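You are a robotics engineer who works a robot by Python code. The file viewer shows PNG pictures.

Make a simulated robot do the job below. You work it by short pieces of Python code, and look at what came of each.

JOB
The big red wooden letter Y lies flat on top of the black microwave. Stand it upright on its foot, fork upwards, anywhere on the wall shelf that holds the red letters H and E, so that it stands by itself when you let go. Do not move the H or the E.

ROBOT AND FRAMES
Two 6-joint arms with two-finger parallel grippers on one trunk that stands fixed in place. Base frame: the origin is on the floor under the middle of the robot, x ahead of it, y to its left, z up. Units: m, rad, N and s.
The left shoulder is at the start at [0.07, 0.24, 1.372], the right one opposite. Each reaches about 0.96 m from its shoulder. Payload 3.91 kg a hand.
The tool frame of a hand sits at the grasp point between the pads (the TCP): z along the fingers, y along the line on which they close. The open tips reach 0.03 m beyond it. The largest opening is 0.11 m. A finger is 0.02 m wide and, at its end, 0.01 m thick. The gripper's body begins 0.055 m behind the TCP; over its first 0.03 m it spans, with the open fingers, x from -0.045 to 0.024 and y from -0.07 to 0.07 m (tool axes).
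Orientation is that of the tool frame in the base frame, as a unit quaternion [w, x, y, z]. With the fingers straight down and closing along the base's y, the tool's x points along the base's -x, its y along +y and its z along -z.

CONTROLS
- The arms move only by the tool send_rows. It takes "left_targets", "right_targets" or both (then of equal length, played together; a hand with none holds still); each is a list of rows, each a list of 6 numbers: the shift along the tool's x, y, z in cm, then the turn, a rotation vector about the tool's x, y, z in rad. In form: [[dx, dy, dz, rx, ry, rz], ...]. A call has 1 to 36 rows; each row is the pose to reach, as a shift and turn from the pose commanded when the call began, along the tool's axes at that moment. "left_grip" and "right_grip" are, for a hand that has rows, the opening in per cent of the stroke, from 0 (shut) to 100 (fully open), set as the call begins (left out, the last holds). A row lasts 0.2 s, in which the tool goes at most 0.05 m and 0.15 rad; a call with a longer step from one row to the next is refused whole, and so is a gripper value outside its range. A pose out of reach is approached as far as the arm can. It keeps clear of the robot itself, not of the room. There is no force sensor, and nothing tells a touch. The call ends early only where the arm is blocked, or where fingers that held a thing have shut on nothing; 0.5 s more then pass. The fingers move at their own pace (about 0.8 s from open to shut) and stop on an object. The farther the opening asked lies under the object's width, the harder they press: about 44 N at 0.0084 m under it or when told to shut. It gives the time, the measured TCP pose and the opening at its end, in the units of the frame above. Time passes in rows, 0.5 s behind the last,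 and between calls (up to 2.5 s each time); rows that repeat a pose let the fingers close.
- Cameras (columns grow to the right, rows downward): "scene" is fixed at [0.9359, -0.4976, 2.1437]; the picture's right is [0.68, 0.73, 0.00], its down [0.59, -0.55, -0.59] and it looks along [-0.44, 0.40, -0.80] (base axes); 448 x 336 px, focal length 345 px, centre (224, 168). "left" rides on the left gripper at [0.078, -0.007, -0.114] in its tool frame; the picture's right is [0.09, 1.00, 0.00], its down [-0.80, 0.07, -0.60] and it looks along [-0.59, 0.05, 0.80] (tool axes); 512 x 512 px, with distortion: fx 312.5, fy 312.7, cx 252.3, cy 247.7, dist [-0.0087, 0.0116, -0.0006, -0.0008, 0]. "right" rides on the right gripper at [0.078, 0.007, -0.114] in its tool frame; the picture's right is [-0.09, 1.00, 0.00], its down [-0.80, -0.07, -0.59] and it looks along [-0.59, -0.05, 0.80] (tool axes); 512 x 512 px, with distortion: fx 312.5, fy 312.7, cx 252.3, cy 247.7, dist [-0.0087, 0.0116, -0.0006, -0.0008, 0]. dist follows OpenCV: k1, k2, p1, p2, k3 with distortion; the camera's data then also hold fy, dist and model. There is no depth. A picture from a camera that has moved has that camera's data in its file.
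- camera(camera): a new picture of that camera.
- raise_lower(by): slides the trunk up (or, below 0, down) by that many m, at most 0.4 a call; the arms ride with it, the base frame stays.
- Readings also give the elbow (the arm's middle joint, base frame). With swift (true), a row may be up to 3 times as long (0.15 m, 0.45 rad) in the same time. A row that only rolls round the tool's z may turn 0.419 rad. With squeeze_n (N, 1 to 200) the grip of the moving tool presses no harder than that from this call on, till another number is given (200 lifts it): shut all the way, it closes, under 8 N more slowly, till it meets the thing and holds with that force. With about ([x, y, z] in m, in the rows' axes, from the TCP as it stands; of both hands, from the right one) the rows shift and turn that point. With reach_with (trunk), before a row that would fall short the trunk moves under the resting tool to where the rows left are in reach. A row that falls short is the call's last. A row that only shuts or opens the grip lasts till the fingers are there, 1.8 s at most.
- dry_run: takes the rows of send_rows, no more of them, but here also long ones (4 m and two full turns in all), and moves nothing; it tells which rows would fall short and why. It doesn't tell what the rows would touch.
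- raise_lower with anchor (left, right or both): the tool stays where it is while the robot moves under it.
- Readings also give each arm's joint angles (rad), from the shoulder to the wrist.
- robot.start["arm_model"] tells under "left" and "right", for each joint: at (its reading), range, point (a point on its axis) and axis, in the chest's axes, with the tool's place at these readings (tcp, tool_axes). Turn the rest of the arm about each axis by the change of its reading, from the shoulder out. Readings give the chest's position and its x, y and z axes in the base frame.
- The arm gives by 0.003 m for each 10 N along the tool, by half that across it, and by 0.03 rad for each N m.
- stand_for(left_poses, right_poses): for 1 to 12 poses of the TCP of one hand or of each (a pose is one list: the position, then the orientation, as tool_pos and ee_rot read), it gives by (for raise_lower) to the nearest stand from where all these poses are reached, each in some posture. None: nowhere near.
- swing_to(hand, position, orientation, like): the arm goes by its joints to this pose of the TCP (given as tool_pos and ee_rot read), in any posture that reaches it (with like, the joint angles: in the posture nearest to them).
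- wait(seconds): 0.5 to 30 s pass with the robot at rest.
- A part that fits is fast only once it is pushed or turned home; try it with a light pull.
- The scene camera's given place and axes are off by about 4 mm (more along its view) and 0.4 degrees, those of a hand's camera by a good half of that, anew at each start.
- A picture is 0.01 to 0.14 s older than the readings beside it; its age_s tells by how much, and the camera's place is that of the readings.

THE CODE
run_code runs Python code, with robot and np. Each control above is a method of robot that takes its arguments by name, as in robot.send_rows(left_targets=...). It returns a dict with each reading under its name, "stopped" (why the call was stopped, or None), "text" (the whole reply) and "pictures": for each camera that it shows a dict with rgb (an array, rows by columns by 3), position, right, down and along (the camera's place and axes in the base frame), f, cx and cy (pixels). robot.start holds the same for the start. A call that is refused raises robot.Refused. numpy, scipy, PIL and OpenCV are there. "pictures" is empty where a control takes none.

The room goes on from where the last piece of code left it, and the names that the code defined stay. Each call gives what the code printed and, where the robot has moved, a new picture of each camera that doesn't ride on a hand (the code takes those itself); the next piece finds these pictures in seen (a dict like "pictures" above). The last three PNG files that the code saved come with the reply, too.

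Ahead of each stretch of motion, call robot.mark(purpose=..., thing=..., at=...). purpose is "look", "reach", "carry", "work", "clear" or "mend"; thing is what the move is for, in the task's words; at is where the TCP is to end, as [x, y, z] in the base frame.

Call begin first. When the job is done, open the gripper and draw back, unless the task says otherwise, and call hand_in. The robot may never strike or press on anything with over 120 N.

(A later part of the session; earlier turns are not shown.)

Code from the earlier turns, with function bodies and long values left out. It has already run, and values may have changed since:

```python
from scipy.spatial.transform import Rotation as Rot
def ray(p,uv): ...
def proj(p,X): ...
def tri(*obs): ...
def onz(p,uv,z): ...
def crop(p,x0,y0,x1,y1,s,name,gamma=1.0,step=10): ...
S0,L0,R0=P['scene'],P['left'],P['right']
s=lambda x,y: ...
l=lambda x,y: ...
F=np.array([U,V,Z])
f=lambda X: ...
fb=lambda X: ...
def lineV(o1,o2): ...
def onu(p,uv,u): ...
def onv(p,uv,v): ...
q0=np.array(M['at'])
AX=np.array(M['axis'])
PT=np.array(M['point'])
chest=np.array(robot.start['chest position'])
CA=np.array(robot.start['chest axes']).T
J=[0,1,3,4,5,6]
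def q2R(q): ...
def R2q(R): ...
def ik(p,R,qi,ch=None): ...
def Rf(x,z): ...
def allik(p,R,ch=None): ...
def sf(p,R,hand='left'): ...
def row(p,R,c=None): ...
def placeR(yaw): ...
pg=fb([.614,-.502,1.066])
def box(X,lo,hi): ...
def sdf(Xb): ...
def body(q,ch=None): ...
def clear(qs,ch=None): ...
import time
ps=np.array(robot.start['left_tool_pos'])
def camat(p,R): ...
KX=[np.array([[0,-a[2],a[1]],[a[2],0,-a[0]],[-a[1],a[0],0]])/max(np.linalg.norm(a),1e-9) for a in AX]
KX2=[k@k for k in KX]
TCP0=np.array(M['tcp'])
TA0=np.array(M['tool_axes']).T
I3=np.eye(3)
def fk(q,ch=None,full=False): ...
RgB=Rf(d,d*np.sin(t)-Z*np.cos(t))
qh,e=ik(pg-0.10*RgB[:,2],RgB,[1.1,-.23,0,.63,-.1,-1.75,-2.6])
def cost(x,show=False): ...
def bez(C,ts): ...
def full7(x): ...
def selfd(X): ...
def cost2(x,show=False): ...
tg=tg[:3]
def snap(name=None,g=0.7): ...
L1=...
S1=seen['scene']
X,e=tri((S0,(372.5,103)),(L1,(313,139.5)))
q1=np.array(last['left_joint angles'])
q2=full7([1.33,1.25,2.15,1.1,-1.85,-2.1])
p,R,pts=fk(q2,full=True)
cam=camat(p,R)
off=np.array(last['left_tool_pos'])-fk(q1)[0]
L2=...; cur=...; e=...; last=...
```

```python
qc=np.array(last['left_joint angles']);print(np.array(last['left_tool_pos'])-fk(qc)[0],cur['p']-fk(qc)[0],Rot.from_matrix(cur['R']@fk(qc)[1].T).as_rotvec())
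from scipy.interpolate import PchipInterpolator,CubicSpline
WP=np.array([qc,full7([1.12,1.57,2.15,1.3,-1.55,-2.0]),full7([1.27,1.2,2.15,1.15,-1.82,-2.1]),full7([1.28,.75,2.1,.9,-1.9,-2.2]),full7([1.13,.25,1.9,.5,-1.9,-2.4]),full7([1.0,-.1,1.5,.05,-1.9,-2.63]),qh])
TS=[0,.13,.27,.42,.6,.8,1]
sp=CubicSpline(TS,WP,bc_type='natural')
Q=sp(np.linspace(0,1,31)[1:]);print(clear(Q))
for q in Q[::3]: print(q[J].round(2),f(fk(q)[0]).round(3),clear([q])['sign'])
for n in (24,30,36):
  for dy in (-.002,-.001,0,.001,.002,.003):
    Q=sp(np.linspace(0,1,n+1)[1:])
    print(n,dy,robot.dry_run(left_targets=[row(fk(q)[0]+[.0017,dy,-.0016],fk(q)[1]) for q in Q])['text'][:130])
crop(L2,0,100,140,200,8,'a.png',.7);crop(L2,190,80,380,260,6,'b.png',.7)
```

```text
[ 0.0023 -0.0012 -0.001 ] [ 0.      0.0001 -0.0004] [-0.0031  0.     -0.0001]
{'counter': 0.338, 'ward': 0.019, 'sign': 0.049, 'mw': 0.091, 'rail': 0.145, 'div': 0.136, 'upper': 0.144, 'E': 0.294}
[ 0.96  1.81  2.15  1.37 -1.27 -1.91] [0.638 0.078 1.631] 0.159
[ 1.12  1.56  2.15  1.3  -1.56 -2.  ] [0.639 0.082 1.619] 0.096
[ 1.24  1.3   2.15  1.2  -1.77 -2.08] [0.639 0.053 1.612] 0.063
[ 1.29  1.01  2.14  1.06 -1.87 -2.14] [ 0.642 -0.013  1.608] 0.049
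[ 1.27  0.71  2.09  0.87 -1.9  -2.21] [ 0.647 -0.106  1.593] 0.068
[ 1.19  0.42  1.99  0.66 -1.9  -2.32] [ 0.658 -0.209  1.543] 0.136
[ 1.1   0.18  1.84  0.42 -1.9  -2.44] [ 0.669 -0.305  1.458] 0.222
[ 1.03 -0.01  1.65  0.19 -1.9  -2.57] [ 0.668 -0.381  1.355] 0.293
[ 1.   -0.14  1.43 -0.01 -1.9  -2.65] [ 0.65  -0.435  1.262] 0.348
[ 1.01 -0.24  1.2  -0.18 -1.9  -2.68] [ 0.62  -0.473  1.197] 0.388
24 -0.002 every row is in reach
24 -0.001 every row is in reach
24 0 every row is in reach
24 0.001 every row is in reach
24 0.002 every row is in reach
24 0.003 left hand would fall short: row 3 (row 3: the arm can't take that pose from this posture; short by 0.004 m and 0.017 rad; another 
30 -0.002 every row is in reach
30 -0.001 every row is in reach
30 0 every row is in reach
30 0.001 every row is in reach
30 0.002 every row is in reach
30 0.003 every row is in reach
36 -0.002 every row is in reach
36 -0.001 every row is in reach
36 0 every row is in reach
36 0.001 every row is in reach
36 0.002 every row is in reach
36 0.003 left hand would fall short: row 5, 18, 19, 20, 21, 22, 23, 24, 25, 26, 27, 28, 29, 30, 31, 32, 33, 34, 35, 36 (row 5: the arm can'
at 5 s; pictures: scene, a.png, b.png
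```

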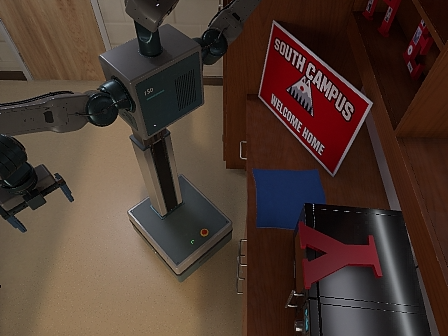

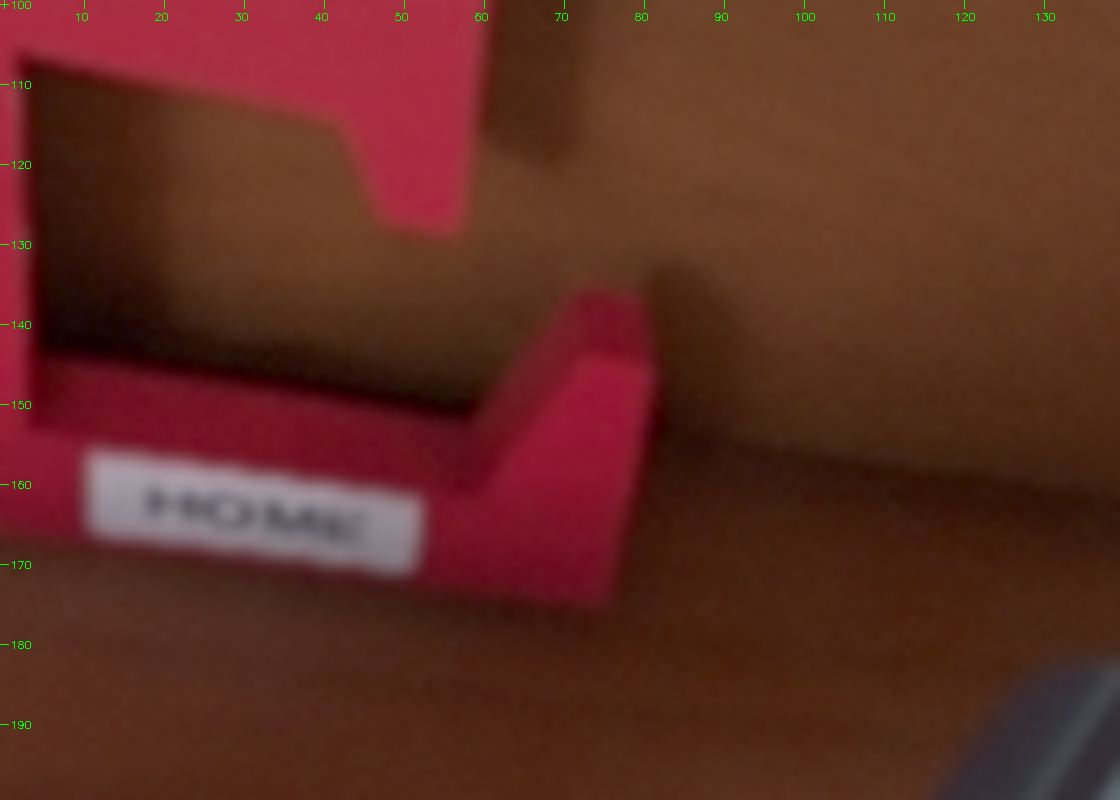

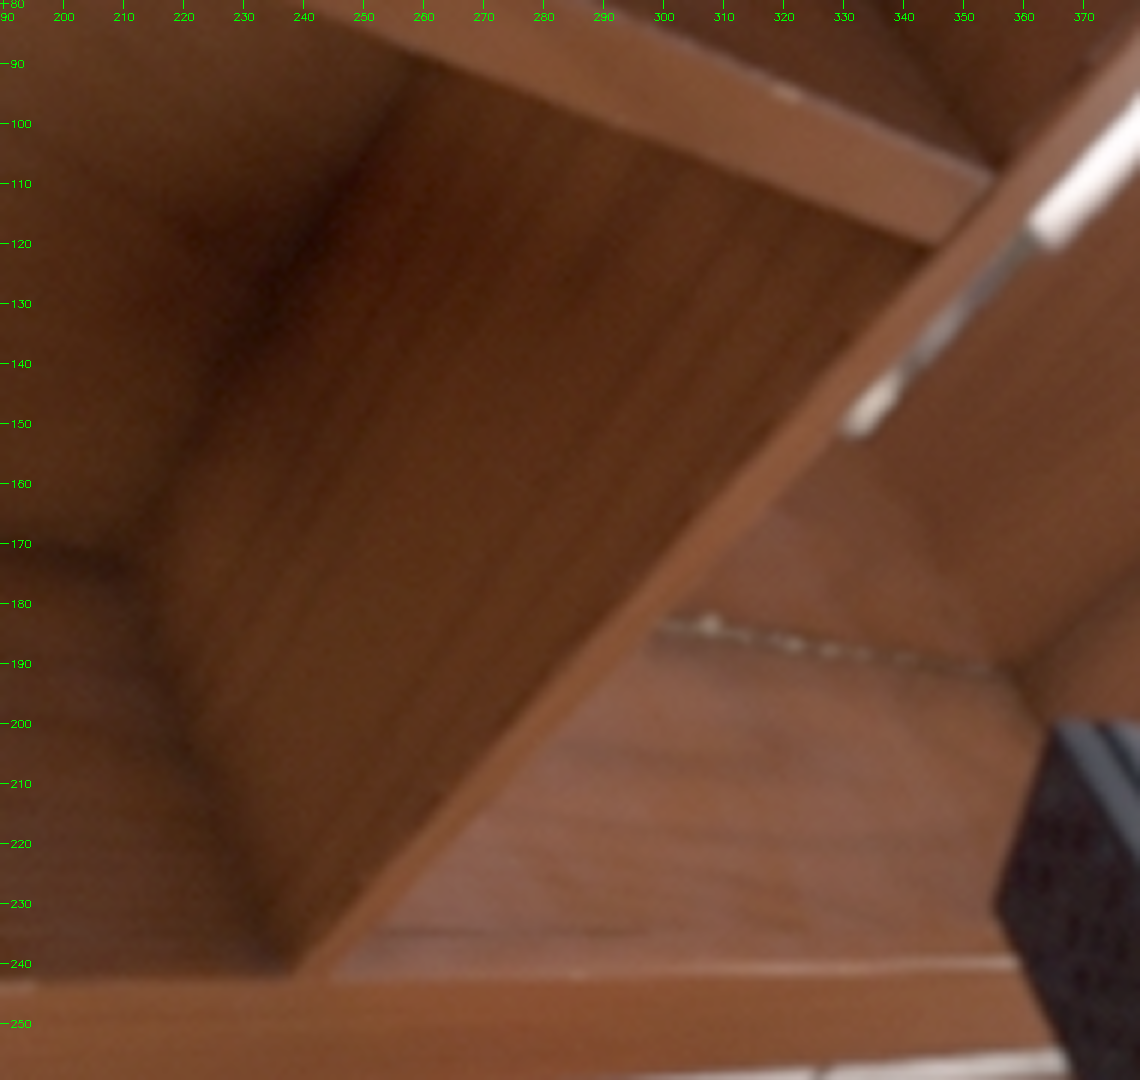

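```python
for n,a,b in [('E corner',(412.3,79),(76,175)),('div in',(394,130.5),(238,242)),('div out',(395,136),(244,242)),('upper low',(440,51),(345.5,121)),('upper hi',(444,45),(356,110))]:
    X,e=tri((S0,a),(L2,b));print(n,f(X),np.round(e,4))
print('rail top',lineV((L2,(285,241.7)),(L0,(366,265))),lineV((L2,(150,244.5)),(L1,(233,111))),lineV((L2,(150,244.5)),(S0,(374,76))))
def play(poses,**kw):
    global cur,last
    rows=[row(p,R) for p,R in poses]
    last=robot.send_rows(left_targets=rows,**kw)
    cur={'p':poses[-1][0].copy(),'R':q2R(R2q(poses[-1][1]))}
    pm,Rm=np.array(last['left_tool_pos']),q2R(last['left_ee_rot'])
    print('stopped',last['stopped'],'t',last['t'],'at',f(pm),'err',f(pm-cur['p']),f(Rot.from_matrix(Rm@cur['R'].T).as_rotvec()),'open',last['left_opening'],'q',last['left_joint angles'],'chest',last['chest position'])
    if last['stopped'] or 'short' in last['text']: print(last['text'])
Q=sp(np.linspace(0,.3,10)[1:])
poses=[(fk(q)[0]+[0,.0005,-.0004],fk(q)[1]) for q in Q]
print(Q[-1])
robot.mark(purpose='reach',thing='red wooden letter Y',at=[float(x) for x in pg])
play(poses)
L3=snap('a.png')
```

```text
E corner [0.9809 0.0596 1.2948] [0.0001 0.0001]
div in [ 0.8444 -0.2109  1.297 ] [0.0008 0.0008]
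div out [ 0.8461 -0.23    1.2918] [0.002 0.002]
upper low [ 0.8452 -0.2078  1.5984] [0.0004 0.0004]
upper hi [ 0.8456 -0.209   1.6169] [0.0007 0.0007]
rail top (array([ 0.8437, -0.3407,  1.2979]), array([0.8437, 0.0295, 1.2979])) (array([ 0.9499, -0.1078,  1.1261]), array([0.9499, 0.087 , 1.1261])) (array([-3.3517,  2.9261,  8.0067]), array([-3.3517, -8.5101,  8.0067]))
[ 1.285   1.1134  0.      2.1461  1.1076 -1.8506 -2.1182]
stopped None t 7.5 at [0.6428 0.013  1.6083] err [ 0.0015 -0.0008 -0.0012] [ 0.0002 -0.001   0.0001] open 0.1098 q [0.698, 2.016, 0.0, 2.149, 1.485, -0.902, -1.861] chest [0.0021, -0.0011, 1.3715]
at 7 s; pictures: scene, a.png
```

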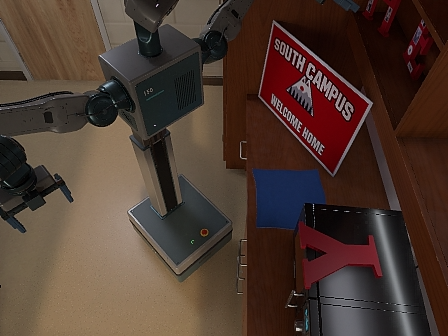

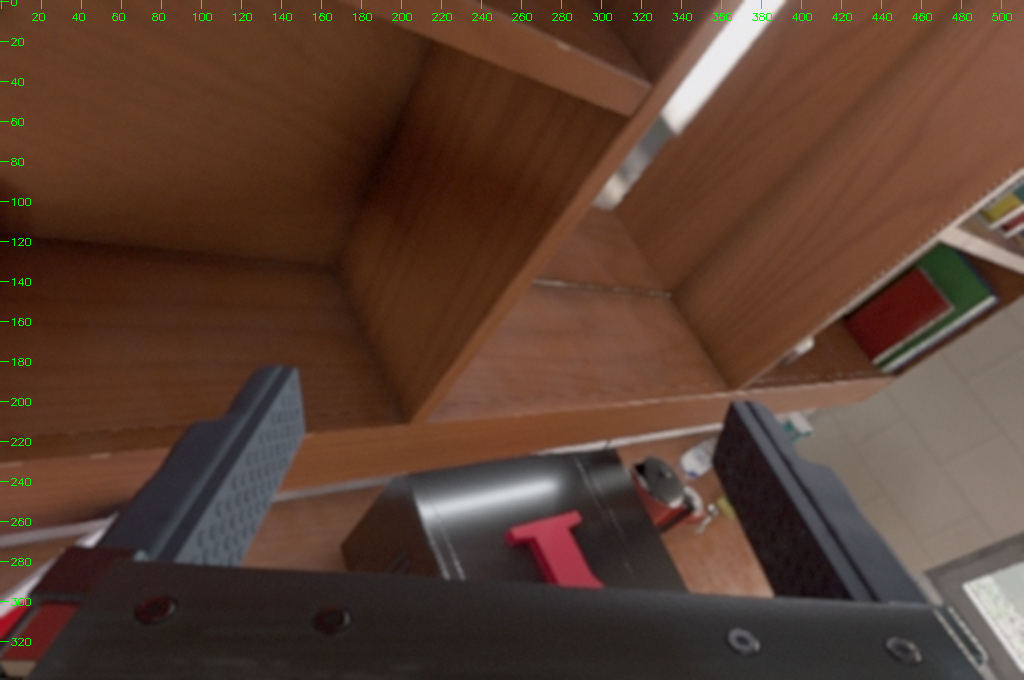

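```python
sg=[f(onz(S0,s(775,288),.76)),f(onz(S0,s(1000,530),.76)),f(onz(S0,s(1118,312),1.24)),f(onz(S0,s(820,62),1.24))]
e1=sg[3]-sg[2];sw=np.linalg.norm(e1);e1/=sw;e2=sg[2]-sg[1];e2-=e1*(e1@e2);sh=np.linalg.norm(e2);e2/=sh;SE=np.array([e1,e2,np.cross(e1,e2)]);print(np.array(sg))
def sdf(Xb):
    X=Xb@F.T
    return {'counter':box(X,[.38,-2,0],[1.2,.6,.76]),'ward':box(X,[.24,.555,0],[1.2,1.5,2.3]),
     'sign':box((X-sg[1])@SE.T,[0,0,-.005],[sw,sh,.005]),'mw':box(X,[.558,-.9,.7],[.95,-.34,1.035]),
     'rail':box(X,[.843,-2,1.19],[1.2,.6,1.297]),'div':box(X,[.843,-.232,1.2],[1.2,-.207,2.2]),'upper':box(X,[.843,-2,1.596],[1.2,.6,2.2]),
     'E':box(X,[.975,.055,1.2],[1.03,.25,1.56])}
qc=np.array(last['left_joint angles'])
for dz in (0,.065):
  ch=chest+[0,0,dz]
  for x in ([1.3,.3,1.9,.5,-1.85,-2.4],[1.4,.45,2.0,.6,-1.85,-2.3],[1.5,.45,1.9,.7,-1.85,-2.3],[1.6,.45,1.8,.8,-1.85,-2.3],[1.7,.45,1.6,.9,-1.85,-2.3],[1.75,.3,1.4,.8,-1.85,-2.3],[1.7,0,1.3,.4,-1.85,-2.4]):
    q=full7(x);p,R,pts=fk(q,ch,full=True)
    Qs=[qc+a*(q-qc) for a in np.linspace(0,1,31)];PP=np.array([fk(k,ch)[0] for k in Qs])
    e=PP[-1]-PP[0];tt=np.clip((PP-PP[0])@e/(e@e),0,1);dev=np.linalg.norm(PP-PP[0]-tt[:,None]*e,axis=1).max();sink=min(PP[0,2],PP[-1,2])-PP[:,2].min()
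    cl=clear(Qs,ch)
    print(dz,x,f(p).round(3),round(dev,3),round(sink,3),{k:cl[k] for k in('ward','sign','div','upper')})
```

```text
[[ 0.4505  0.5477  0.76  ]
 [ 0.806  -0.0208  0.76  ]
 [ 0.8324 -0.0218  1.24  ]
 [ 0.4838  0.5381  1.24  ]]
0 [1.3, 0.3, 1.9, 0.5, -1.85, -2.4] [ 0.662 -0.239  1.598] 0.092 0.021 {'ward': 0.033, 'sign': -0.001, 'div': 0.087, 'upper': 0.07}
0 [1.4, 0.45, 2.0, 0.6, -1.85, -2.3] [ 0.639 -0.161  1.663] 0.063 0.002 {'ward': 0.033, 'sign': 0.01, 'div': 0.143, 'upper': 0.078}
0 [1.5, 0.45, 1.9, 0.7, -1.85, -2.3] [ 0.634 -0.16   1.701] 0.068 0.0 {'ward': 0.033, 'sign': 0.019, 'div': 0.142, 'upper': 0.072}
0 [1.6, 0.45, 1.8, 0.8, -1.85, -2.3] [ 0.626 -0.155  1.739] 0.076 0.0 {'ward': 0.033, 'sign': 0.027, 'div': 0.146, 'upper': 0.069}
0 [1.7, 0.45, 1.6, 0.9, -1.85, -2.3] [ 0.644 -0.157  1.771] 0.103 0.0 {'ward': 0.033, 'sign': 0.035, 'div': 0.131, 'upper': 0.049}
0 [1.75, 0.3, 1.4, 0.8, -1.85, -2.3] [ 0.651 -0.234  1.776] 0.139 0.0 {'ward': 0.033, 'sign': 0.032, 'div': 0.08, 'upper': 0.013}
0 [1.7, 0, 1.3, 0.4, -1.85, -2.4] [ 0.618 -0.378  1.723] 0.182 0.0 {'ward': 0.033, 'sign': 0.017, 'div': 0.014, 'upper': -0.007}
0.065 [1.3, 0.3, 1.9, 0.5, -1.85, -2.4] [ 0.662 -0.239  1.663] 0.092 0.021 {'ward': 0.033, 'sign': 0.05, 'div': 0.087, 'upper': 0.044}
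0.065 [1.4, 0.45, 2.0, 0.6, -1.85, -2.3] [ 0.639 -0.161  1.728] 0.063 0.002 {'ward': 0.033, 'sign': 0.067, 'div': 0.143, 'upper': 0.076}
0.065 [1.5, 0.45, 1.9, 0.7, -1.85, -2.3] [ 0.634 -0.16   1.766] 0.068 0.0 {'ward': 0.033, 'sign': 0.079, 'div': 0.142, 'upper': 0.072}
0.065 [1.6, 0.45, 1.8, 0.8, -1.85, -2.3] [ 0.626 -0.155  1.804] 0.076 0.0 {'ward': 0.033, 'sign': 0.089, 'div': 0.146, 'upper': 0.069}
0.065 [1.7, 0.45, 1.6, 0.9, -1.85, -2.3] [ 0.644 -0.157  1.836] 0.103 0.0 {'ward': 0.033, 'sign': 0.098, 'div': 0.131, 'upper': 0.049}
0.065 [1.75, 0.3, 1.4, 0.8, -1.85, -2.3] [ 0.651 -0.234  1.841] 0.139 0.0 {'ward': 0.033, 'sign': 0.094, 'div': 0.08, 'upper': 0.013}
0.065 [1.7, 0, 1.3, 0.4, -1.85, -2.4] [ 0.618 -0.378  1.788] 0.182 0.0 {'ward': 0.033, 'sign': 0.076, 'div': 0.014, 'upper': -0.029}
at 7 s; pictures: none, as the robot has not moved
```

```python
ch=chest+[0,0,.065]
for x in ([1.38,.45,2.1,.7,-1.8,-2.3],[1.35,.45,2.1,.8,-1.8,-2.25],[1.35,.48,2.05,.9,-1.8,-2.2],[1.35,.48,2.0,1.0,-1.8,-2.15]):
    q=full7(x);p,R,pts=fk(q,ch,full=True)
    Qs=[qc+a*(q-qc) for a in np.linspace(0,1,31)];PP=np.array([fk(k,ch)[0] for k in Qs])
    e=PP[-1]-PP[0];tt=np.clip((PP-PP[0])@e/(e@e),0,1);dev=np.linalg.norm(PP-PP[0]-tt[:,None]*e,axis=1).max();sink=min(PP[0,2],PP[-1,2])-PP[:,2].min()
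    cl=clear(Qs,ch)
    print(x,f(p).round(3),f(R[:,2]).round(2),round(dev,3),round(sink,3),{k:cl[k] for k in('ward','sign','div','upper')})
print(ik(pg,RgB,qh,ch),ik(pg-.1*RgB[:,2],RgB,qh,ch))
```

```text
[1.38, 0.45, 2.1, 0.7, -1.8, -2.3] [ 0.593 -0.165  1.729] [ 0.52 -0.85 -0.  ] 0.049 0.009 {'ward': 0.033, 'sign': 0.065, 'div': 0.164, 'upper': 0.1}
[1.35, 0.45, 2.1, 0.8, -1.8, -2.25] [ 0.584 -0.18   1.71 ] [ 0.44 -0.9  -0.06] 0.051 0.017 {'ward': 0.033, 'sign': 0.062, 'div': 0.164, 'upper': 0.105}
[1.35, 0.48, 2.05, 0.9, -1.8, -2.2] [ 0.591 -0.182  1.703] [ 0.38 -0.92 -0.13] 0.053 0.018 {'ward': 0.033, 'sign': 0.063, 'div': 0.161, 'upper': 0.104}
[1.35, 0.48, 2.0, 1.0, -1.8, -2.15] [ 0.591 -0.193  1.696] [ 0.29 -0.94 -0.18] 0.056 0.02 {'ward': 0.033, 'sign': 0.063, 'div': 0.158, 'upper': 0.104}
(array([ 0.9295, -0.2593,  0.    ,  0.7808, -0.2587, -1.5419, -2.632 ]), np.float64(9.120070638176684e-13)) (array([ 0.9454, -0.2987,  0.    ,  1.021 , -0.2914, -1.7954, -2.6745]), np.float64(1.4261190580224025e-14))
at 7 s; pictures: none, as the robot has not moved
```

```python
robot.mark(purpose='reach',thing='red wooden letter Y',at=[float(x) for x in pg])
last=robot.raise_lower(by=.065);print(last['stopped'],last['chest position'],last['left_joint angles'])
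dz=last['chest position'][2]-chest[2];chest=chest+[0,0,dz];cur['p']=cur['p']+[0,0,dz]
q3=full7([1.35,.45,2.1,.8,-1.8,-2.25]);p,R=fk(q3)
try:
    last=robot.swing_to(hand='left',position=[float(x) for x in p],orientation=[float(x) for x in R2q(R)],like=[float(x) for x in q3])
    print(last['text']);cur={'p':p,'R':q2R(R2q(R))}
except robot.Refused as e: print('refused',e)
L4=snap('a.png')
```

```text
None [0.0029, 0.0007, 1.436] [0.696, 2.016, 0.0, 2.147, 1.489, -0.899, -1.862]
refused it found no way there; nothing moved
at 9 s; pictures: scene, a.png
```

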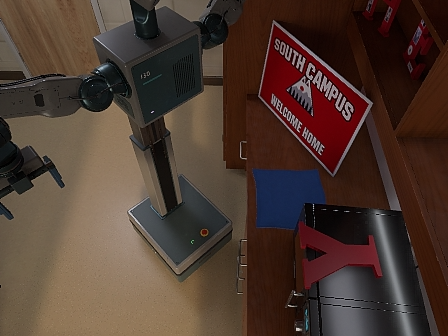

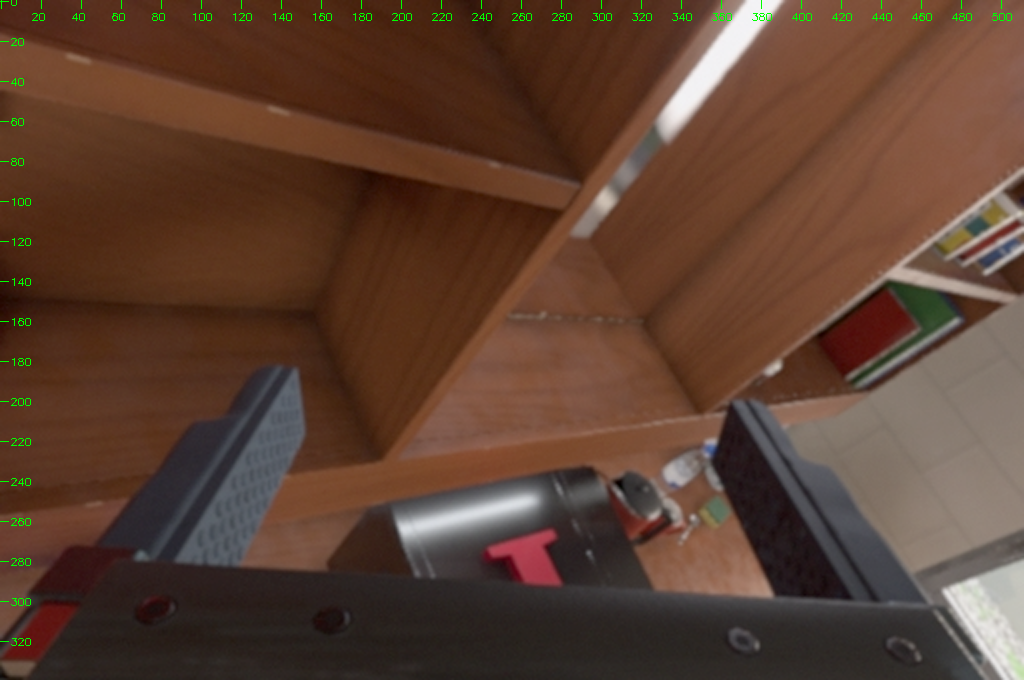

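```python
qc=np.array(last['left_joint angles'])
def chk(x):
    q=full7(x);p,R,pts=fk(q,full=True)
    Qs=[qc+a*(q-qc) for a in np.linspace(0,1,31)];PP=np.array([fk(k)[0] for k in Qs])
    e=PP[-1]-PP[0];tt=np.clip((PP-PP[0])@e/(e@e),0,1);dev=np.linalg.norm(PP-PP[0]-tt[:,None]*e,axis=1).max();sink=min(PP[0,2],PP[-1,2])-PP[:,2].min()
    cl=clear(Qs);sd=min((selfd(body(k)[0][5:])-body(k)[1][5:]).min() for k in Qs)
    print(x,f(p).round(3),f(R[:,2]).round(2),round(dev,3),round(sink,3),{k:cl[k] for k in('ward','sign','div','upper')},round(sd,3),robot.stand_for(left_poses=[[float(x) for x in list(p)+R2q(R)]])['text'],robot.dry_run(left_targets=[row(p,R)])['text'][30:200])
def selfd(X):
    return np.minimum(box(X,[-.12,-.18,1.19],[.16,.18,1.55]),box(X,[-.1,-.12,1.4],[.2,.12,1.87]))
for x in ([1.35,.45,2.1,.8,-1.8,-2.25],[1.35,.45,1.9,1.3,-1.45,-2.0],[1.3,.45,1.85,1.3,-1.45,-2.0],[1.3,.45,1.9,1.3,-1.2,-2.0],[1.3,.9,2.0,1.3,-1.4,-2.0],[1.2,.9,2.0,1.3,-1.4,-2.0]): chk(x)
crop(seen['scene'],60,0,300,140,5,'a.png',.55)
```

```text
[1.35, 0.45, 2.1, 0.8, -1.8, -2.25] [ 0.584 -0.18   1.709] [ 0.44 -0.9  -0.06] 0.051 0.017 {'ward': 0.034, 'sign': 0.061, 'div': 0.164, 'upper': 0.105} 0.223 by: 0.0 w 1 (row 1: joint 2 at its end (1 is at the shoulder); short by 0.042 m and 0.087 rad; another posture of the arm reaches the last pose; with reach_with the robot looks f
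[1.35, 0.45, 1.9, 1.3, -1.45, -2.0] [ 0.549 -0.223  1.745] [-0.09 -0.99  0.06] 0.054 0.003 {'ward': 0.034, 'sign': 0.061, 'div': 0.164, 'upper': 0.116} 0.262 by: 0.0 w 1 (row 1: joint 4 at its end (1 is at the shoulder); short by 0.133 m and 0.541 rad; another posture of the arm reaches the last pose; with reach_with the robot looks f
[1.3, 0.45, 1.85, 1.3, -1.45, -2.0] [ 0.578 -0.24   1.718] [-0.09 -1.    0.02] 0.062 0.009 {'ward': 0.034, 'sign': 0.055, 'div': 0.146, 'upper': 0.106} 0.279 by: 0.0 w 1 (row 1: joint 4 at its end (1 is at the shoulder); short by 0.136 m and 0.559 rad; another posture of the arm reaches the last pose; with reach_with the robot looks f
[1.3, 0.45, 1.9, 1.3, -1.2, -2.0] [ 0.555 -0.226  1.767] [-0.12 -0.95  0.27] 0.052 0.0 {'ward': 0.034, 'sign': 0.055, 'div': 0.157, 'upper': 0.116} 0.271 by: 0.0 w 1 (row 1: joint 4 at its end (1 is at the shoulder); short by 0.143 m and 0.646 rad; another posture of the arm reaches the last pose; with reach_with the robot looks f
[1.3, 0.9, 2.0, 1.3, -1.4, -2.0] [ 0.617 -0.091  1.738] [ 0.3  -0.95  0.03] 0.022 0.0 {'ward': 0.034, 'sign': 0.082, 'div': 0.193, 'upper': 0.124} 0.279 by: 0.0 w 1 (row 1: joint 4 at its end (1 is at the shoulder); short by 0.009 m and 0.052 rad; another posture of the arm reaches the last pose; with reach_with the robot looks f
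[1.2, 0.9, 2.0, 1.3, -1.4, -2.0] [ 0.637 -0.111  1.694] [ 0.3  -0.95 -0.06] 0.028 0.004 {'ward': 0.034, 'sign': 0.067, 'div': 0.171, 'upper': 0.117} 0.279 by: 0.0 w 1 (row 1: joint 4 at its end (1 is at the shoulder); short by 0.009 m and 0.052 rad; another posture of the arm reaches the last pose; with reach_with the robot looks f
at 9 s; pictures: scene, a.png
```

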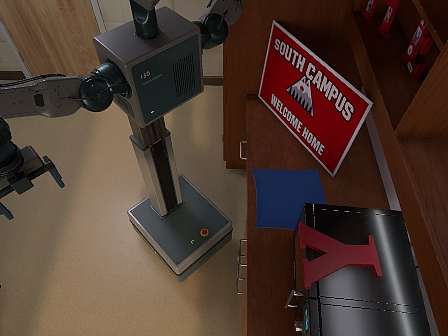

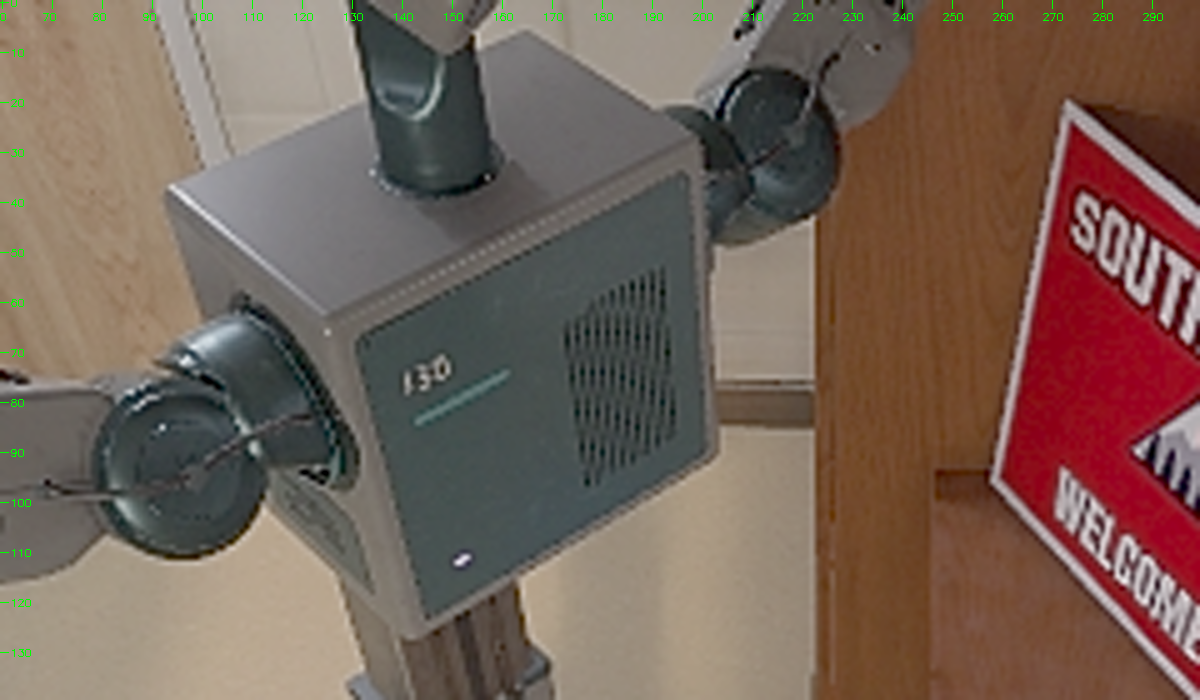

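```python
def tryswing(x):
    global last,cur
    q=full7(x);p,R=fk(q)
    try:
        last=robot.swing_to(hand='left',position=[float(x) for x in p],orientation=[float(x) for x in R2q(R)],like=[float(x) for x in q])
        print(last['text']);cur={'p':p,'R':q2R(R2q(R))};return True
    except robot.Refused as e: print(x,'refused',e);return False
if tryswing([1.3,.45,1.9,1.3,-1.4,-2.0]): L5=snap('a.png')
```

```text
[1.3, 0.45, 1.9, 1.3, -1.4, -2.0] refused it found no way there; nothing moved
at 9 s; pictures: scene
```

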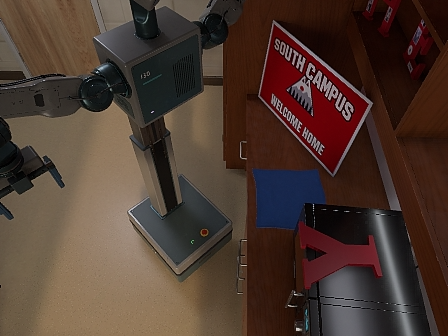

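```python
AXn=np.array([a/max(np.linalg.norm(a),1e-9) for a in AX])
def fkJ(q):
    R=CA;t=chest;P_=[];A_=[]
    for i in J:
        P_.append(R@PT[i]+t);A_.append(R@AXn[i]);a=q[i]-q0[i]
        Ri=I3+np.sin(a)*KX[i]+(1-np.cos(a))*KX2[i]
        t=t+R@(PT[i]-Ri@PT[i]);R=R@Ri
    p=R@TCP0+t;A_=np.array(A_);P_=np.array(P_)
    return p,R@TA0,np.vstack([np.cross(A_,p-P_).T,A_.T])
def sim(qs,poses,lam,w,it,lag,bias):
    q=qs.copy();qa=qs.copy();pp,Rp=fk(qs);hist=[q.copy()]
    for p,R in poses+[poses[-1]]*3:
        rv=Rot.from_matrix(Rp.T@R).as_rotvec()
        for a in(.5,1):
            pt=pp+a*(p-pp);Rt=Rp@Rot.from_rotvec(a*rv).as_matrix()
            if lag:q=qa.copy()
            for k in range(it):
                x,B,Jm=fkJ(q);E=Rt@B.T;e=np.r_[pt-x,w*.5*np.array([E[2,1]-E[1,2],E[0,2]-E[2,0],E[1,0]-E[0,1]])];Jm[3:]*=w
                if k and np.linalg.norm(e)<1e-4:break
                Pi=Jm.T@np.linalg.inv(Jm@Jm.T+lam**2*np.eye(6));dq=Pi@e+(np.eye(6)-Pi@Jm)@(bias*(q0-q)[J])
                q[J]+=dq*min(1,.2/np.abs(dq).max())
            qa=qa+.45*(hist[-1]-qa);hist.append(q.copy())
        pp,Rp=p,R
    return q
def mk(Q,out):
    return [(fk(q)[0]+[0,o,0],fk(q)[1]) for q,o in zip(Q,np.broadcast_to(out,len(Q)))]
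import itertools
var=list(itertools.product([.003,.02,.05],[.3,1],[3,15],[0,1],[0,.003,.02]))
old=mk(sp(np.linspace(0,.3,10)[1:]),.0015)
qf,e=ik(fk(qc)[0]+[0,.0205,0],fk(qc)[1],qc);print(qc,qf,e)
qf=full7([1.03,1.571,2.15,1.25,-1.5,-2.0])
def design(m,n1,n2,n3,de,out):
    Q=[qc+(qf-qc)*a for a in np.linspace(0,1,n1+1)[1:]];O=list(np.linspace(0,out,n1+1)[1:])
    for i in range(1,n2+n3+1):
        q=qf+full7(m)*i;b=max(0,i-n2)/n3;q[1]-=de*b;Q.append(q);O.append(out*(1-b))
    return Q,O
D={'old':(WP[0],old),'A':(qc,mk(*design([-.025,0,0,0,.03,0],4,3,3,.25,.002))),'B':(qc,mk(*design([-.04,0,0,.02,.07,.03],4,2,2,.3,.003))),'C':(qc,mk(*design([-.05,0,0,.03,.1,.05],4,2,1,.3,.003)))}
t0=time.time()
for v in var: print(v,{k:round(sim(a,b,*v)[1],2) for k,(a,b) in D.items()}.values())
print(time.time()-t0)
```

```text
2.016  0.     2.147  1.489 -0.899 -1.862] [ 0.7624  1.8956  0.      2.1133  1.4686 -1.0093 -1.9465] 1.294440013828724e-08
(0.003, 0.3, 3, 0, 0) dict_values([np.float64(1.12), np.float64(1.82), np.float64(1.27), np.float64(1.27)])
(0.003, 0.3, 3, 0, 0.003) dict_values([np.float64(2.02), np.float64(1.82), np.float64(1.87), np.float64(1.87)])
(0.003, 0.3, 3, 0, 0.02) dict_values([np.float64(2.02), np.float64(1.82), np.float64(1.87), np.float64(1.27)])
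(0.003, 0.3, 3, 1, 0) dict_values([np.float64(2.02), np.float64(1.32), np.float64(1.27), np.float64(1.87)])
(0.003, 0.3, 3, 1, 0.003) dict_values([np.float64(2.02), np.float64(1.32), np.float64(1.27), np.float64(1.87)])
(0.003, 0.3, 3, 1, 0.02) dict_values([np.float64(2.02), np.float64(1.82), np.float64(1.27), np.float64(1.87)])
(0.003, 0.3, 15, 0, 0) dict_values([np.float64(1.12), np.float64(1.82), np.float64(1.87), np.float64(1.87)])
(0.003, 0.3, 15, 0, 0.003) dict_values([np.float64(2.02), np.float64(1.82), np.float64(1.87), np.float64(1.27)])
(0.003, 0.3, 15, 0, 0.02) dict_values([np.float64(2.02), np.float64(1.82), np.float64(1.87), np.float64(1.27)])
(0.003, 0.3, 15, 1, 0) dict_values([np.float64(2.02), np.float64(1.32), np.float64(1.27), np.float64(1.87)])
(0.003, 0.3, 15, 1, 0.003) dict_values([np.float64(2.02), np.float64(1.32), np.float64(1.27), np.float64(1.27)])
(0.003, 0.3, 15, 1, 0.02) dict_values([np.float64(2.02), np.float64(1.32), np.float64(1.27), np.float64(1.27)])
(0.003, 1, 3, 0, 0) dict_values([np.float64(2.02), np.float64(1.82), np.float64(1.87), np.float64(1.87)])
(0.003, 1, 3, 0, 0.003) dict_values([np.float64(2.02), np.float64(1.32), np.float64(1.27), np.float64(1.27)])
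(0.003, 1, 3, 0, 0.02) dict_values([np.float64(2.02), np.float64(1.32), np.float64(1.87), np.float64(1.87)])
(0.003, 1, 3, 1, 0) dict_values([np.float64(2.02), np.float64(1.32), np.float64(1.27), np.float64(1.87)])
(0.003, 1, 3, 1, 0.003) dict_values([np.float64(2.02), np.float64(1.32), np.float64(1.27), np.float64(1.87)])
(0.003, 1, 3, 1, 0.02) dict_values([np.float64(2.02), np.float64(1.32), np.float64(1.27), np.float64(1.87)])
(0.003, 1, 15, 0, 0) dict_values([np.float64(1.12), np.float64(1.82), np.float64(1.27), np.float64(1.27)])
(0.003, 1, 15, 0, 0.003) dict_values([np.float64(2.02), np.float64(1.82), np.float64(1.87), np.float64(1.87)])
(0.003, 1, 15, 0, 0.02) dict_values([np.float64(2.02), np.float64(1.82), np.float64(1.27), np.float64(1.87)])
(0.003, 1, 15, 1, 0) dict_values([np.float64(2.02), np.float64(1.32), np.float64(1.27), np.float64(1.27)])
(0.003, 1, 15, 1, 0.003) dict_values([np.float64(2.02), np.float64(1.32), np.float64(1.27), np.float64(1.87)])
(0.003, 1, 15, 1, 0.02) dict_values([np.float64(2.02), np.float64(1.82), np.float64(1.27), np.float64(1.27)])
(0.02, 0.3, 3, 0, 0) dict_values([np.float64(2.02), np.float64(1.32), np.float64(1.27), np.float64(1.27)])
(0.02, 0.3, 3, 0, 0.003) dict_values([np.float64(2.02), np.float64(1.32), np.float64(1.27), np.float64(1.27)])
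(0.02, 0.3, 3, 0, 0.02) dict_values([np.float64(2.02), np.float64(1.82), np.float64(1.28), np.float64(1.27)])
(0.02, 0.3, 3, 1, 0) dict_values([np.float64(2.02), np.float64(1.32), np.float64(1.27), np.float64(1.27)])
(0.02, 0.3, 3, 1, 0.003) dict_values([np.float64(2.02), np.float64(1.32), np.float64(1.27), np.float64(1.27)])
(0.02, 0.3, 3, 1, 0.02) dict_values([np.float64(2.02), np.float64(1.33), np.float64(1.28), np.float64(1.28)])
(0.02, 0.3, 15, 0, 0) dict_values([np.float64(1.12), np.float64(1.32), np.float64(1.27), np.float64(1.27)])
(0.02, 0.3, 15, 0, 0.003) dict_values([np.float64(2.02), np.float64(1.32), np.float64(1.27), np.float64(1.27)])
(0.02, 0.3, 15, 0, 0.02) dict_values([np.float64(2.02), np.float64(1.82), np.float64(1.87), np.float64(1.27)])
(0.02, 0.3, 15, 1, 0) dict_values([np.float64(2.02), np.float64(1.32), np.float64(1.27), np.float64(1.27)])
(0.02, 0.3, 15, 1, 0.003) dict_values([np.float64(2.02), np.float64(1.32), np.float64(1.27), np.float64(1.27)])
(0.02, 0.3, 15, 1, 0.02) dict_values([np.float64(2.02), np.float64(1.82), np.float64(1.28), np.float64(1.27)])
(0.02, 1, 3, 0, 0) dict_values([np.float64(2.02), np.float64(1.32), np.float64(1.27), np.float64(1.27)])
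(0.02, 1, 3, 0, 0.003) dict_values([np.float64(2.02), np.float64(1.32), np.float64(1.27), np.float64(1.27)])
(0.02, 1, 3, 0, 0.02) dict_values([np.float64(2.02), np.float64(1.82), np.float64(1.27), np.float64(1.27)])
(0.02, 1, 3, 1, 0) dict_values([np.float64(2.02), np.float64(1.32), np.float64(1.27), np.float64(1.27)])
(0.02, 1, 3, 1, 0.003) dict_values([np.float64(2.02), np.float64(1.32), np.float64(1.27), np.float64(1.27)])
(0.02, 1, 3, 1, 0.02) dict_values([np.float64(2.02), np.float64(1.33), np.float64(1.27), np.float64(1.27)])
(0.02, 1, 15, 0, 0) dict_values([np.float64(1.12), np.float64(1.32), np.float64(1.27), np.float64(1.27)])
(0.02, 1, 15, 0, 0.003) dict_values([np.float64(2.02), np.float64(1.32), np.float64(1.27), np.float64(1.27)])
(0.02, 1, 15, 0, 0.02) dict_values([np.float64(2.02), np.float64(1.82), np.float64(1.87), np.float64(1.27)])
(0.02, 1, 15, 1, 0) dict_values([np.float64(2.02), np.float64(1.32), np.float64(1.27), np.float64(1.27)])
(0.02, 1, 15, 1, 0.003) dict_values([np.float64(2.02), np.float64(1.32), np.float64(1.27), np.float64(1.27)])
(0.02, 1, 15, 1, 0.02) dict_values([np.float64(2.02), np.float64(1.82), np.float64(1.27), np.float64(1.27)])
(0.05, 0.3, 3, 0, 0) dict_values([np.float64(2.02), np.float64(1.32), np.float64(1.27), np.float64(1.27)])
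(0.05, 0.3, 3, 0, 0.003) dict_values([np.float64(2.02), np.float64(1.33), np.float64(1.27), np.float64(1.27)])
(0.05, 0.3, 3, 0, 0.02) dict_values([np.float64(2.03), np.float64(1.84), np.float64(1.88), np.float64(1.3)])
(0.05, 0.3, 3, 1, 0) dict_values([np.float64(2.02), np.float64(1.34), np.float64(1.28), np.float64(1.28)])
(0.05, 0.3, 3, 1, 0.003) dict_values([np.float64(2.02), np.float64(1.36), np.float64(1.28), np.float64(1.29)])
(0.05, 0.3, 3, 1, 0.02) dict_values([np.float64(2.03), np.float64(1.77), np.float64(1.35), np.float64(1.35)])
(0.05, 0.3, 15, 0, 0) dict_values([np.float64(2.02), np.float64(1.32), np.float64(1.27), np.float64(1.27)])
(0.05, 0.3, 15, 0, 0.003) dict_values([np.float64(2.02), np.float64(1.82), np.float64(1.27), np.float64(1.27)])
(0.05, 0.3, 15, 0, 0.02) dict_values([np.float64(2.03), np.float64(1.84), np.float64(1.88), np.float64(1.88)])
(0.05, 0.3, 15, 1, 0) dict_values([np.float64(2.02), np.float64(1.32), np.float64(1.27), np.float64(1.27)])
(0.05, 0.3, 15, 1, 0.003) dict_values([np.float64(2.02), np.float64(1.33), np.float64(1.27), np.float64(1.27)])
(0.05, 0.3, 15, 1, 0.02) dict_values([np.float64(2.03), np.float64(1.84), np.float64(1.88), np.float64(1.3)])
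(0.05, 1, 3, 0, 0) dict_values([np.float64(2.02), np.float64(1.32), np.float64(1.27), np.float64(1.27)])
(0.05, 1, 3, 0, 0.003) dict_values([np.float64(2.02), np.float64(1.33), np.float64(1.27), np.float64(1.27)])
(0.05, 1, 3, 0, 0.02) dict_values([np.float64(2.02), np.float64(1.83), np.float64(1.88), np.float64(1.29)])
(0.05, 1, 3, 1, 0) dict_values([np.float64(2.02), np.float64(1.33), np.float64(1.27), np.float64(1.27)])
(0.05, 1, 3, 1, 0.003) dict_values([np.float64(2.02), np.float64(1.34), np.float64(1.28), np.float64(1.28)])
(0.05, 1, 3, 1, 0.02) dict_values([np.float64(2.02), np.float64(1.77), np.float64(1.32), np.float64(1.31)])
(0.05, 1, 15, 0, 0) dict_values([np.float64(2.02), np.float64(1.32), np.float64(1.27), np.float64(1.27)])
(0.05, 1, 15, 0, 0.003) dict_values([np.float64(2.02), np.float64(1.82), np.float64(1.27), np.float64(1.27)])
(0.05, 1, 15, 0, 0.02) dict_values([np.float64(2.02), np.float64(1.83), np.float64(1.88), np.float64(1.88)])
(0.05, 1, 15, 1, 0) dict_values([np.float64(2.02), np.float64(1.32), np.float64(1.27), np.float64(1.27)])
(0.05, 1, 15, 1, 0.003) dict_values([np.float64(2.02), np.float64(1.33), np.float64(1.27), np.float64(1.27)])
(0.05, 1, 15, 1, 0.02) dict_values([np.float64(2.02), np.float64(1.83), np.float64(1.88), np.float64(1.29)])
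4.9948036670684814
at 9 s; pictures: none, as the robot has not moved
```

```python
def mk(Q,out):
    o_=[]
    for q,o in zip(Q,np.broadcast_to(out,len(Q))):
        p,R,pts=fk(q,full=True);n=pts[2]-pts[4];o_.append((p+o*n/np.linalg.norm(n),R))
    return o_
vv=[v for v in itertools.product([.003,.01,.03,.06],[.3,1],[2,6,20],[0,1],[0,.003,.02]) if sim(WP[0],old,*v)[1]>1.6]
rng=np.random.default_rng(1);res=[];t0=time.time()
while time.time()-t0<50:
    k=rng.uniform(.6,2);m=np.array([-.04,0,0,.02,.07,.0])*k;m[4]*=rng.uniform(.5,1.3)
    n2=int(rng.integers(0,4));n3=int(rng.integers(1,4));out=rng.uniform(-.0005,.003);de=rng.uniform(.2,.35)
    if k*(n2+n3)>6.5: continue
    qf=full7([.88-m[0]*(n2+n3),1.571,2.15,1.2,-1.62,-2.05])
    Q,O=design(m,4,n2,n3,de,out)
    sc=np.mean([sim(qc,mk(Q,np.array(O)+rng.uniform(-.0005,.001)),*vv[i])[1]<1.5 for i in rng.choice(len(vv),40,replace=False)])
    res.append((sc,m.round(3).tolist(),n2,n3,round(de,2),round(out,4)))
res.sort(reverse=True);print(len(res))
for x in res[:14]+res[-4:]:print(x)
```

```text
73
(np.float64(1.0), [-0.06, 0.0, 0.0, 0.03, 0.081, 0.0], 3, 1, 0.33, 0.0008)
(np.float64(0.925), [-0.045, 0.0, 0.0, 0.023, 0.072, 0.0], 2, 2, 0.34, 0.002)
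(np.float64(0.9), [-0.063, 0.0, 0.0, 0.031, 0.092, 0.0], 2, 2, 0.34, 0.0025)
(np.float64(0.9), [-0.073, 0.0, 0.0, 0.036, 0.11, 0.0], 2, 1, 0.34, -0.0)
(np.float64(0.875), [-0.036, 0.0, 0.0, 0.018, 0.038, 0.0], 3, 1, 0.31, 0.0006)
(np.float64(0.875), [-0.048, 0.0, 0.0, 0.024, 0.094, 0.0], 1, 1, 0.24, 0.0027)
(np.float64(0.875), [-0.054, 0.0, 0.0, 0.027, 0.059, 0.0], 2, 1, 0.27, 0.001)
(np.float64(0.875), [-0.072, 0.0, 0.0, 0.036, 0.07, 0.0], 1, 1, 0.28, 0.0028)
(np.float64(0.85), [-0.036, 0.0, 0.0, 0.018, 0.061, 0.0], 3, 3, 0.23, 0.0004)
(np.float64(0.85), [-0.044, 0.0, 0.0, 0.022, 0.071, 0.0], 2, 3, 0.3, 0.0024)
(np.float64(0.825), [-0.059, 0.0, 0.0, 0.029, 0.112, 0.0], 2, 2, 0.2, 0.0017)
(np.float64(0.825), [-0.069, 0.0, 0.0, 0.035, 0.065, 0.0], 2, 1, 0.31, 0.0027)
(np.float64(0.8), [-0.031, 0.0, 0.0, 0.015, 0.066, 0.0], 2, 1, 0.3, 0.0021)
(np.float64(0.8), [-0.032, 0.0, 0.0, 0.016, 0.065, 0.0], 2, 2, 0.34, 0.0019)
(np.float64(0.6), [-0.065, 0.0, 0.0, 0.033, 0.099, 0.0], 0, 1, 0.35, 0.0012)
(np.float64(0.575), [-0.045, 0.0, 0.0, 0.023, 0.072, 0.0], 0, 1, 0.35, 0.0012)
(np.float64(0.425), [-0.074, 0.0, 0.0, 0.037, 0.158, 0.0], 0, 1, 0.25, -0.0005)
(np.float64(0.375), [-0.047, 0.0, 0.0, 0.024, 0.055, 0.0], 0, 3, 0.25, -0.0002)
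at 9 s; pictures: none, as the robot has not moved
```

```python
qf=full7([1.10,1.571,2.15,1.2,-1.62,-2.05])
Q,O=design([-.05,0,0,.025,.075,0],4,3,1,.31,.0012);poses=mk(Q,O)
print(np.mean([sim(qc,poses,*v)[1]<1.5 for v in vv]))
cl=clear(Q);print(cl,Q[-1],[f(p).round(3).tolist() for p,R in poses])
qmir,e=ik(*poses[-1],qc);print(qmir,clear([qmir]))
txt=robot.dry_run(left_targets=[row(*x) for x in poses])['text'];print(txt)
if cl['sign']>.045 and cl['ward']>.03 and txt.startswith('every'):
    robot.mark(purpose='reach',thing='red wooden letter Y',at=[float(x) for x in pg])
    play(poses)
```

```text
0.8712121212121212
{'counter': 0.545, 'ward': 0.033, 'sign': 0.069, 'mw': 0.585, 'rail': 0.21, 'div': 0.198, 'upper': 0.118, 'E': 0.256} [ 0.9    1.261  0.     2.15   1.3   -1.32  -2.05 ] [[0.648, 0.041, 1.675], [0.652, 0.064, 1.677], [0.654, 0.084, 1.677], [0.654, 0.1, 1.678], [0.659, 0.08, 1.669], [0.662, 0.059, 1.659], [0.665, 0.04, 1.649], [0.657, -0.063, 1.597]]
[ 0.485   1.88    0.      2.15    1.5135 -0.6436 -1.9183] {'counter': 0.667, 'ward': 0.06, 'sign': 0.254, 'mw': 0.585, 'rail': 0.279, 'div': 0.198, 'upper': 0.132, 'E': 0.277}
left hand would fall short: row 5, 7 (row 5: the arm can't take that pose from this posture; short by 0.011 m and 0.035 rad; another posture of the arm reaches the last pose; with reach_with the robot looks for a place from which the rows are in reach)
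at 9 s; pictures: scene
```

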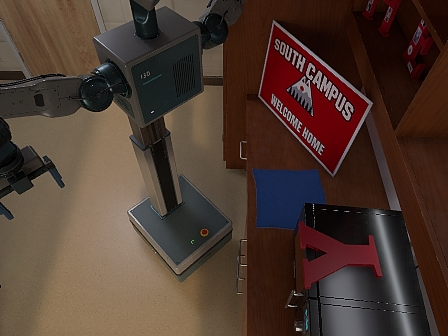

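```python
import re
qh,_=ik(pg-.1*RgB[:,2],RgB,qh)
tail=[full7([1.2,1.0,2.1,1.1,-1.6,-2.1]),full7([1.25,.7,2.1,.9,-1.8,-2.2]),full7([1.1,.25,1.9,.5,-1.8,-2.4]),full7([.97,-.1,1.5,.05,-1.8,-2.63]),qh]
def dr(poses):
    t=robot.dry_run(left_targets=[row(*x) for x in poses])['text']
    return t.replace('left hand would fall short: ','').replace("the arm can't take that pose from this posture",'cant').split('; another')[0]
for out in (-.01,-.005,-.003,-.002,-.001,-.0005,0,.0005,.001,.002,.004,.008):
    Q,O=design([-.05,0,0,.025,.075,0],4,2,3,.31,out)
    Q2=[qc+(qf-qc)*a for a in np.linspace(0,1.75,8)[1:]]
    print(out,'| sweep:',dr(mk(Q,O)+mk(tail,0)),'| straight:',dr(mk(Q2,out)+mk(tail,0)))
```

```text
-0.01 | sweep: row 12, 13, 14 (row 12: joint 2 at its end (1 is at the shoulder); short by 0.149 m and 0.157 rad | straight: row 10, 11, 12 (row 10: joint 2 at its end (1 is at the shoulder); short by 0.149 m and 0.157 rad
-0.005 | sweep: row 12, 13, 14 (row 12: joint 2 at its end (1 is at the shoulder); short by 0.149 m and 0.157 rad | straight: row 10, 11, 12 (row 10: joint 2 at its end (1 is at the shoulder); short by 0.149 m and 0.157 rad
-0.003 | sweep: row 12, 13, 14 (row 12: joint 2 at its end (1 is at the shoulder); short by 0.149 m and 0.157 rad | straight: row 10, 11, 12 (row 10: joint 2 at its end (1 is at the shoulder); short by 0.149 m and 0.157 rad
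-0.002 | sweep: row 12, 13, 14 (row 12: joint 2 at its end (1 is at the shoulder); short by 0.149 m and 0.157 rad | straight: row 10, 11, 12 (row 10: joint 2 at its end (1 is at the shoulder); short by 0.149 m and 0.157 rad
-0.001 | sweep: every row is in reach | straight: row 10, 11, 12 (row 10: joint 2 at its end (1 is at the shoulder); short by 0.149 m and 0.157 rad
-0.0005 | sweep: every row is in reach | straight: row 10, 11, 12 (row 10: joint 2 at its end (1 is at the shoulder); short by 0.149 m and 0.157 rad
0 | sweep: every row is in reach | straight: row 10, 11, 12 (row 10: joint 2 at its end (1 is at the shoulder); short by 0.149 m and 0.157 rad
0.0005 | sweep: every row is in reach | straight: row 10, 11, 12 (row 10: joint 2 at its end (1 is at the shoulder); short by 0.149 m and 0.157 rad
0.001 | sweep: row 7 (row 7: cant; short by 0.055 m and 0.175 rad | straight: row 10, 11, 12 (row 10: joint 2 at its end (1 is at the shoulder); short by 0.149 m and 0.157 rad
0.002 | sweep: row 4, 5, 6, 7 (row 4: cant; short by 0.005 m and 0.017 rad | straight: row 4, 10, 11, 12 (row 4: cant; short by 0.009 m and 0.035 rad
0.004 | sweep: row 4, 5, 6, 7 (row 4: cant; short by 0.019 m and 0.052 rad | straight: row 3, 4, 5, 10, 11, 12 (row 3: cant; short by 0.007 m and 0.017 rad
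0.008 | sweep: row 3, 4, 5, 6, 7, 8 (row 3: cant; short by 0.012 m and 0.035 rad | straight: row 3, 4, 5, 6 (row 3: cant; short by 0.021 m and 0.07 rad
at 9 s; pictures: scene
```

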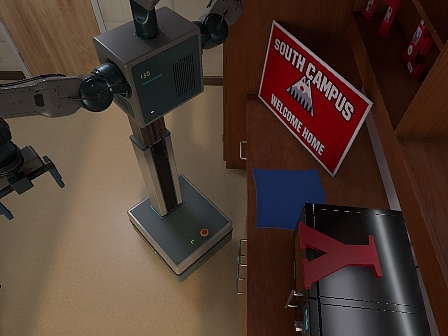

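```python
qf=full7([1.13,1.571,2.15,1.2,-1.65,-2.05])
def steps(poses):
    ps_=[(cur['p'],cur['R'])]+poses
    return max(np.linalg.norm(b[0]-a[0]) for a,b in zip(ps_,ps_[1:])),max(Rot.from_matrix(a[1].T@b[1]).magnitude() for a,b in zip(ps_,ps_[1:]))
ok=[]
for out in (-.0007,-.0003,.0003,0):
    Q,O=design([-.05,0,0,.025,.075,0],4,2,3,.26,out);poses=mk(Q,O);ok.append(dr(poses+mk(tail,0)))
cl=clear(Q);st=steps(poses);print(ok,cl,st,Q[-1])
if cl['sign']>.045 and cl['ward']>.028 and ok[-1].startswith('every') and st[0]<.05:
    robot.mark(purpose='reach',thing='red wooden letter Y',at=[float(x) for x in pg])
    play(poses)
```

```text
['every row is in reach', 'every row is in reach', 'every row is in reach', 'every row is in reach'] {'counter': 0.555, 'ward': 0.032, 'sign': 0.078, 'mw': 0.59, 'rail': 0.22, 'div': 0.202, 'upper': 0.12, 'E': 0.256} (np.float64(0.049787470347683896), 0.1481496835484718) [ 0.88   1.311  0.     2.15   1.325 -1.275 -2.05 ]
stopped None t 12.1 at [ 0.6578 -0.0583  1.6011] err [ 0.0011 -0.0009  0.0012] [-0.0033  0.0033  0.0006] open 0.1098 q [0.883, 1.314, 0.0, 2.147, 1.328, -1.274, -2.049] chest [0.0012, -0.0001, 1.4358]
at 12 s; pictures: scene
```

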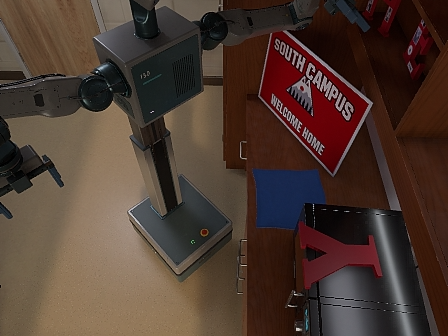

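```python
qc=Q[-1].copy()
WP=np.array([qc,full7([1.12,1.1,2.13,1.2,-1.58,-2.1]),full7([1.2,.8,2.08,1.0,-1.77,-2.2]),full7([1.08,.3,1.88,.55,-1.8,-2.4]),full7([.95,-.1,1.5,.05,-1.8,-2.62]),qh])
sp=CubicSpline([0,.13,.28,.52,.76,1],WP,bc_type='natural')
def resample(fun,vmax=.045,wmax=.13,ease=.2,n=None):
    ts=np.linspace(0,1,401);PS=[fun(t) for t in ts]
    dl=np.array([max(np.linalg.norm(b[0]-a[0])/vmax,Rot.from_matrix(a[1].T@b[1]).magnitude()/wmax,1e-6) for a,b in zip(PS,PS[1:])]);Ls=np.r_[0,np.cumsum(dl)]
    n=n or int(np.ceil(Ls[-1]/(1-ease)))
    x=np.linspace(0,1,1001);v=np.clip(np.minimum(x,1-x)/ease,0,1);S=np.cumsum(v);S=(S-S[0])/(S[-1]-S[0])
    tt=np.interp(np.interp(np.linspace(0,1,n+1)[1:],x,S)*Ls[-1],Ls,ts)
    return [fun(t) for t in tt],tt
poses,tt=resample(lambda t:fk(sp(t)),ease=.22)
cl=clear(sp(np.linspace(0,1,60)));txt=dr(poses);print(len(poses),steps(poses),cl,txt,np.abs(np.diff(sp(np.r_[0,tt]),axis=0)).max(0))
if cl['sign']>.05 and cl['div']>.08 and txt.startswith('every'):
    robot.mark(purpose='reach',thing='red wooden letter Y',at=[float(x) for x in pg])
    play(poses,left_grip=80)
    L5=snap('a.png')
```

```text
22 (np.float64(0.044365801937953114), 0.11149970002123549) {'counter': 0.366, 'ward': 0.151, 'sign': 0.07, 'mw': 0.091, 'rail': 0.123, 'div': 0.103, 'upper': 0.109, 'E': 0.274} every row is in reach [0.1238 0.2088 0.     0.1038 0.1327 0.1736 0.0657]
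stopped None t 17.9 at [ 0.594  -0.4922  1.1645] err [-0.0013  0.0007  0.0007] [ 0.004  -0.0001  0.003 ] open 0.0877 q [0.937, -0.298, 0.0, 1.047, -0.293, -1.813, -2.681] chest [0.0036, -0.003, 1.4375]
at 18 s; pictures: scene, a.png
```

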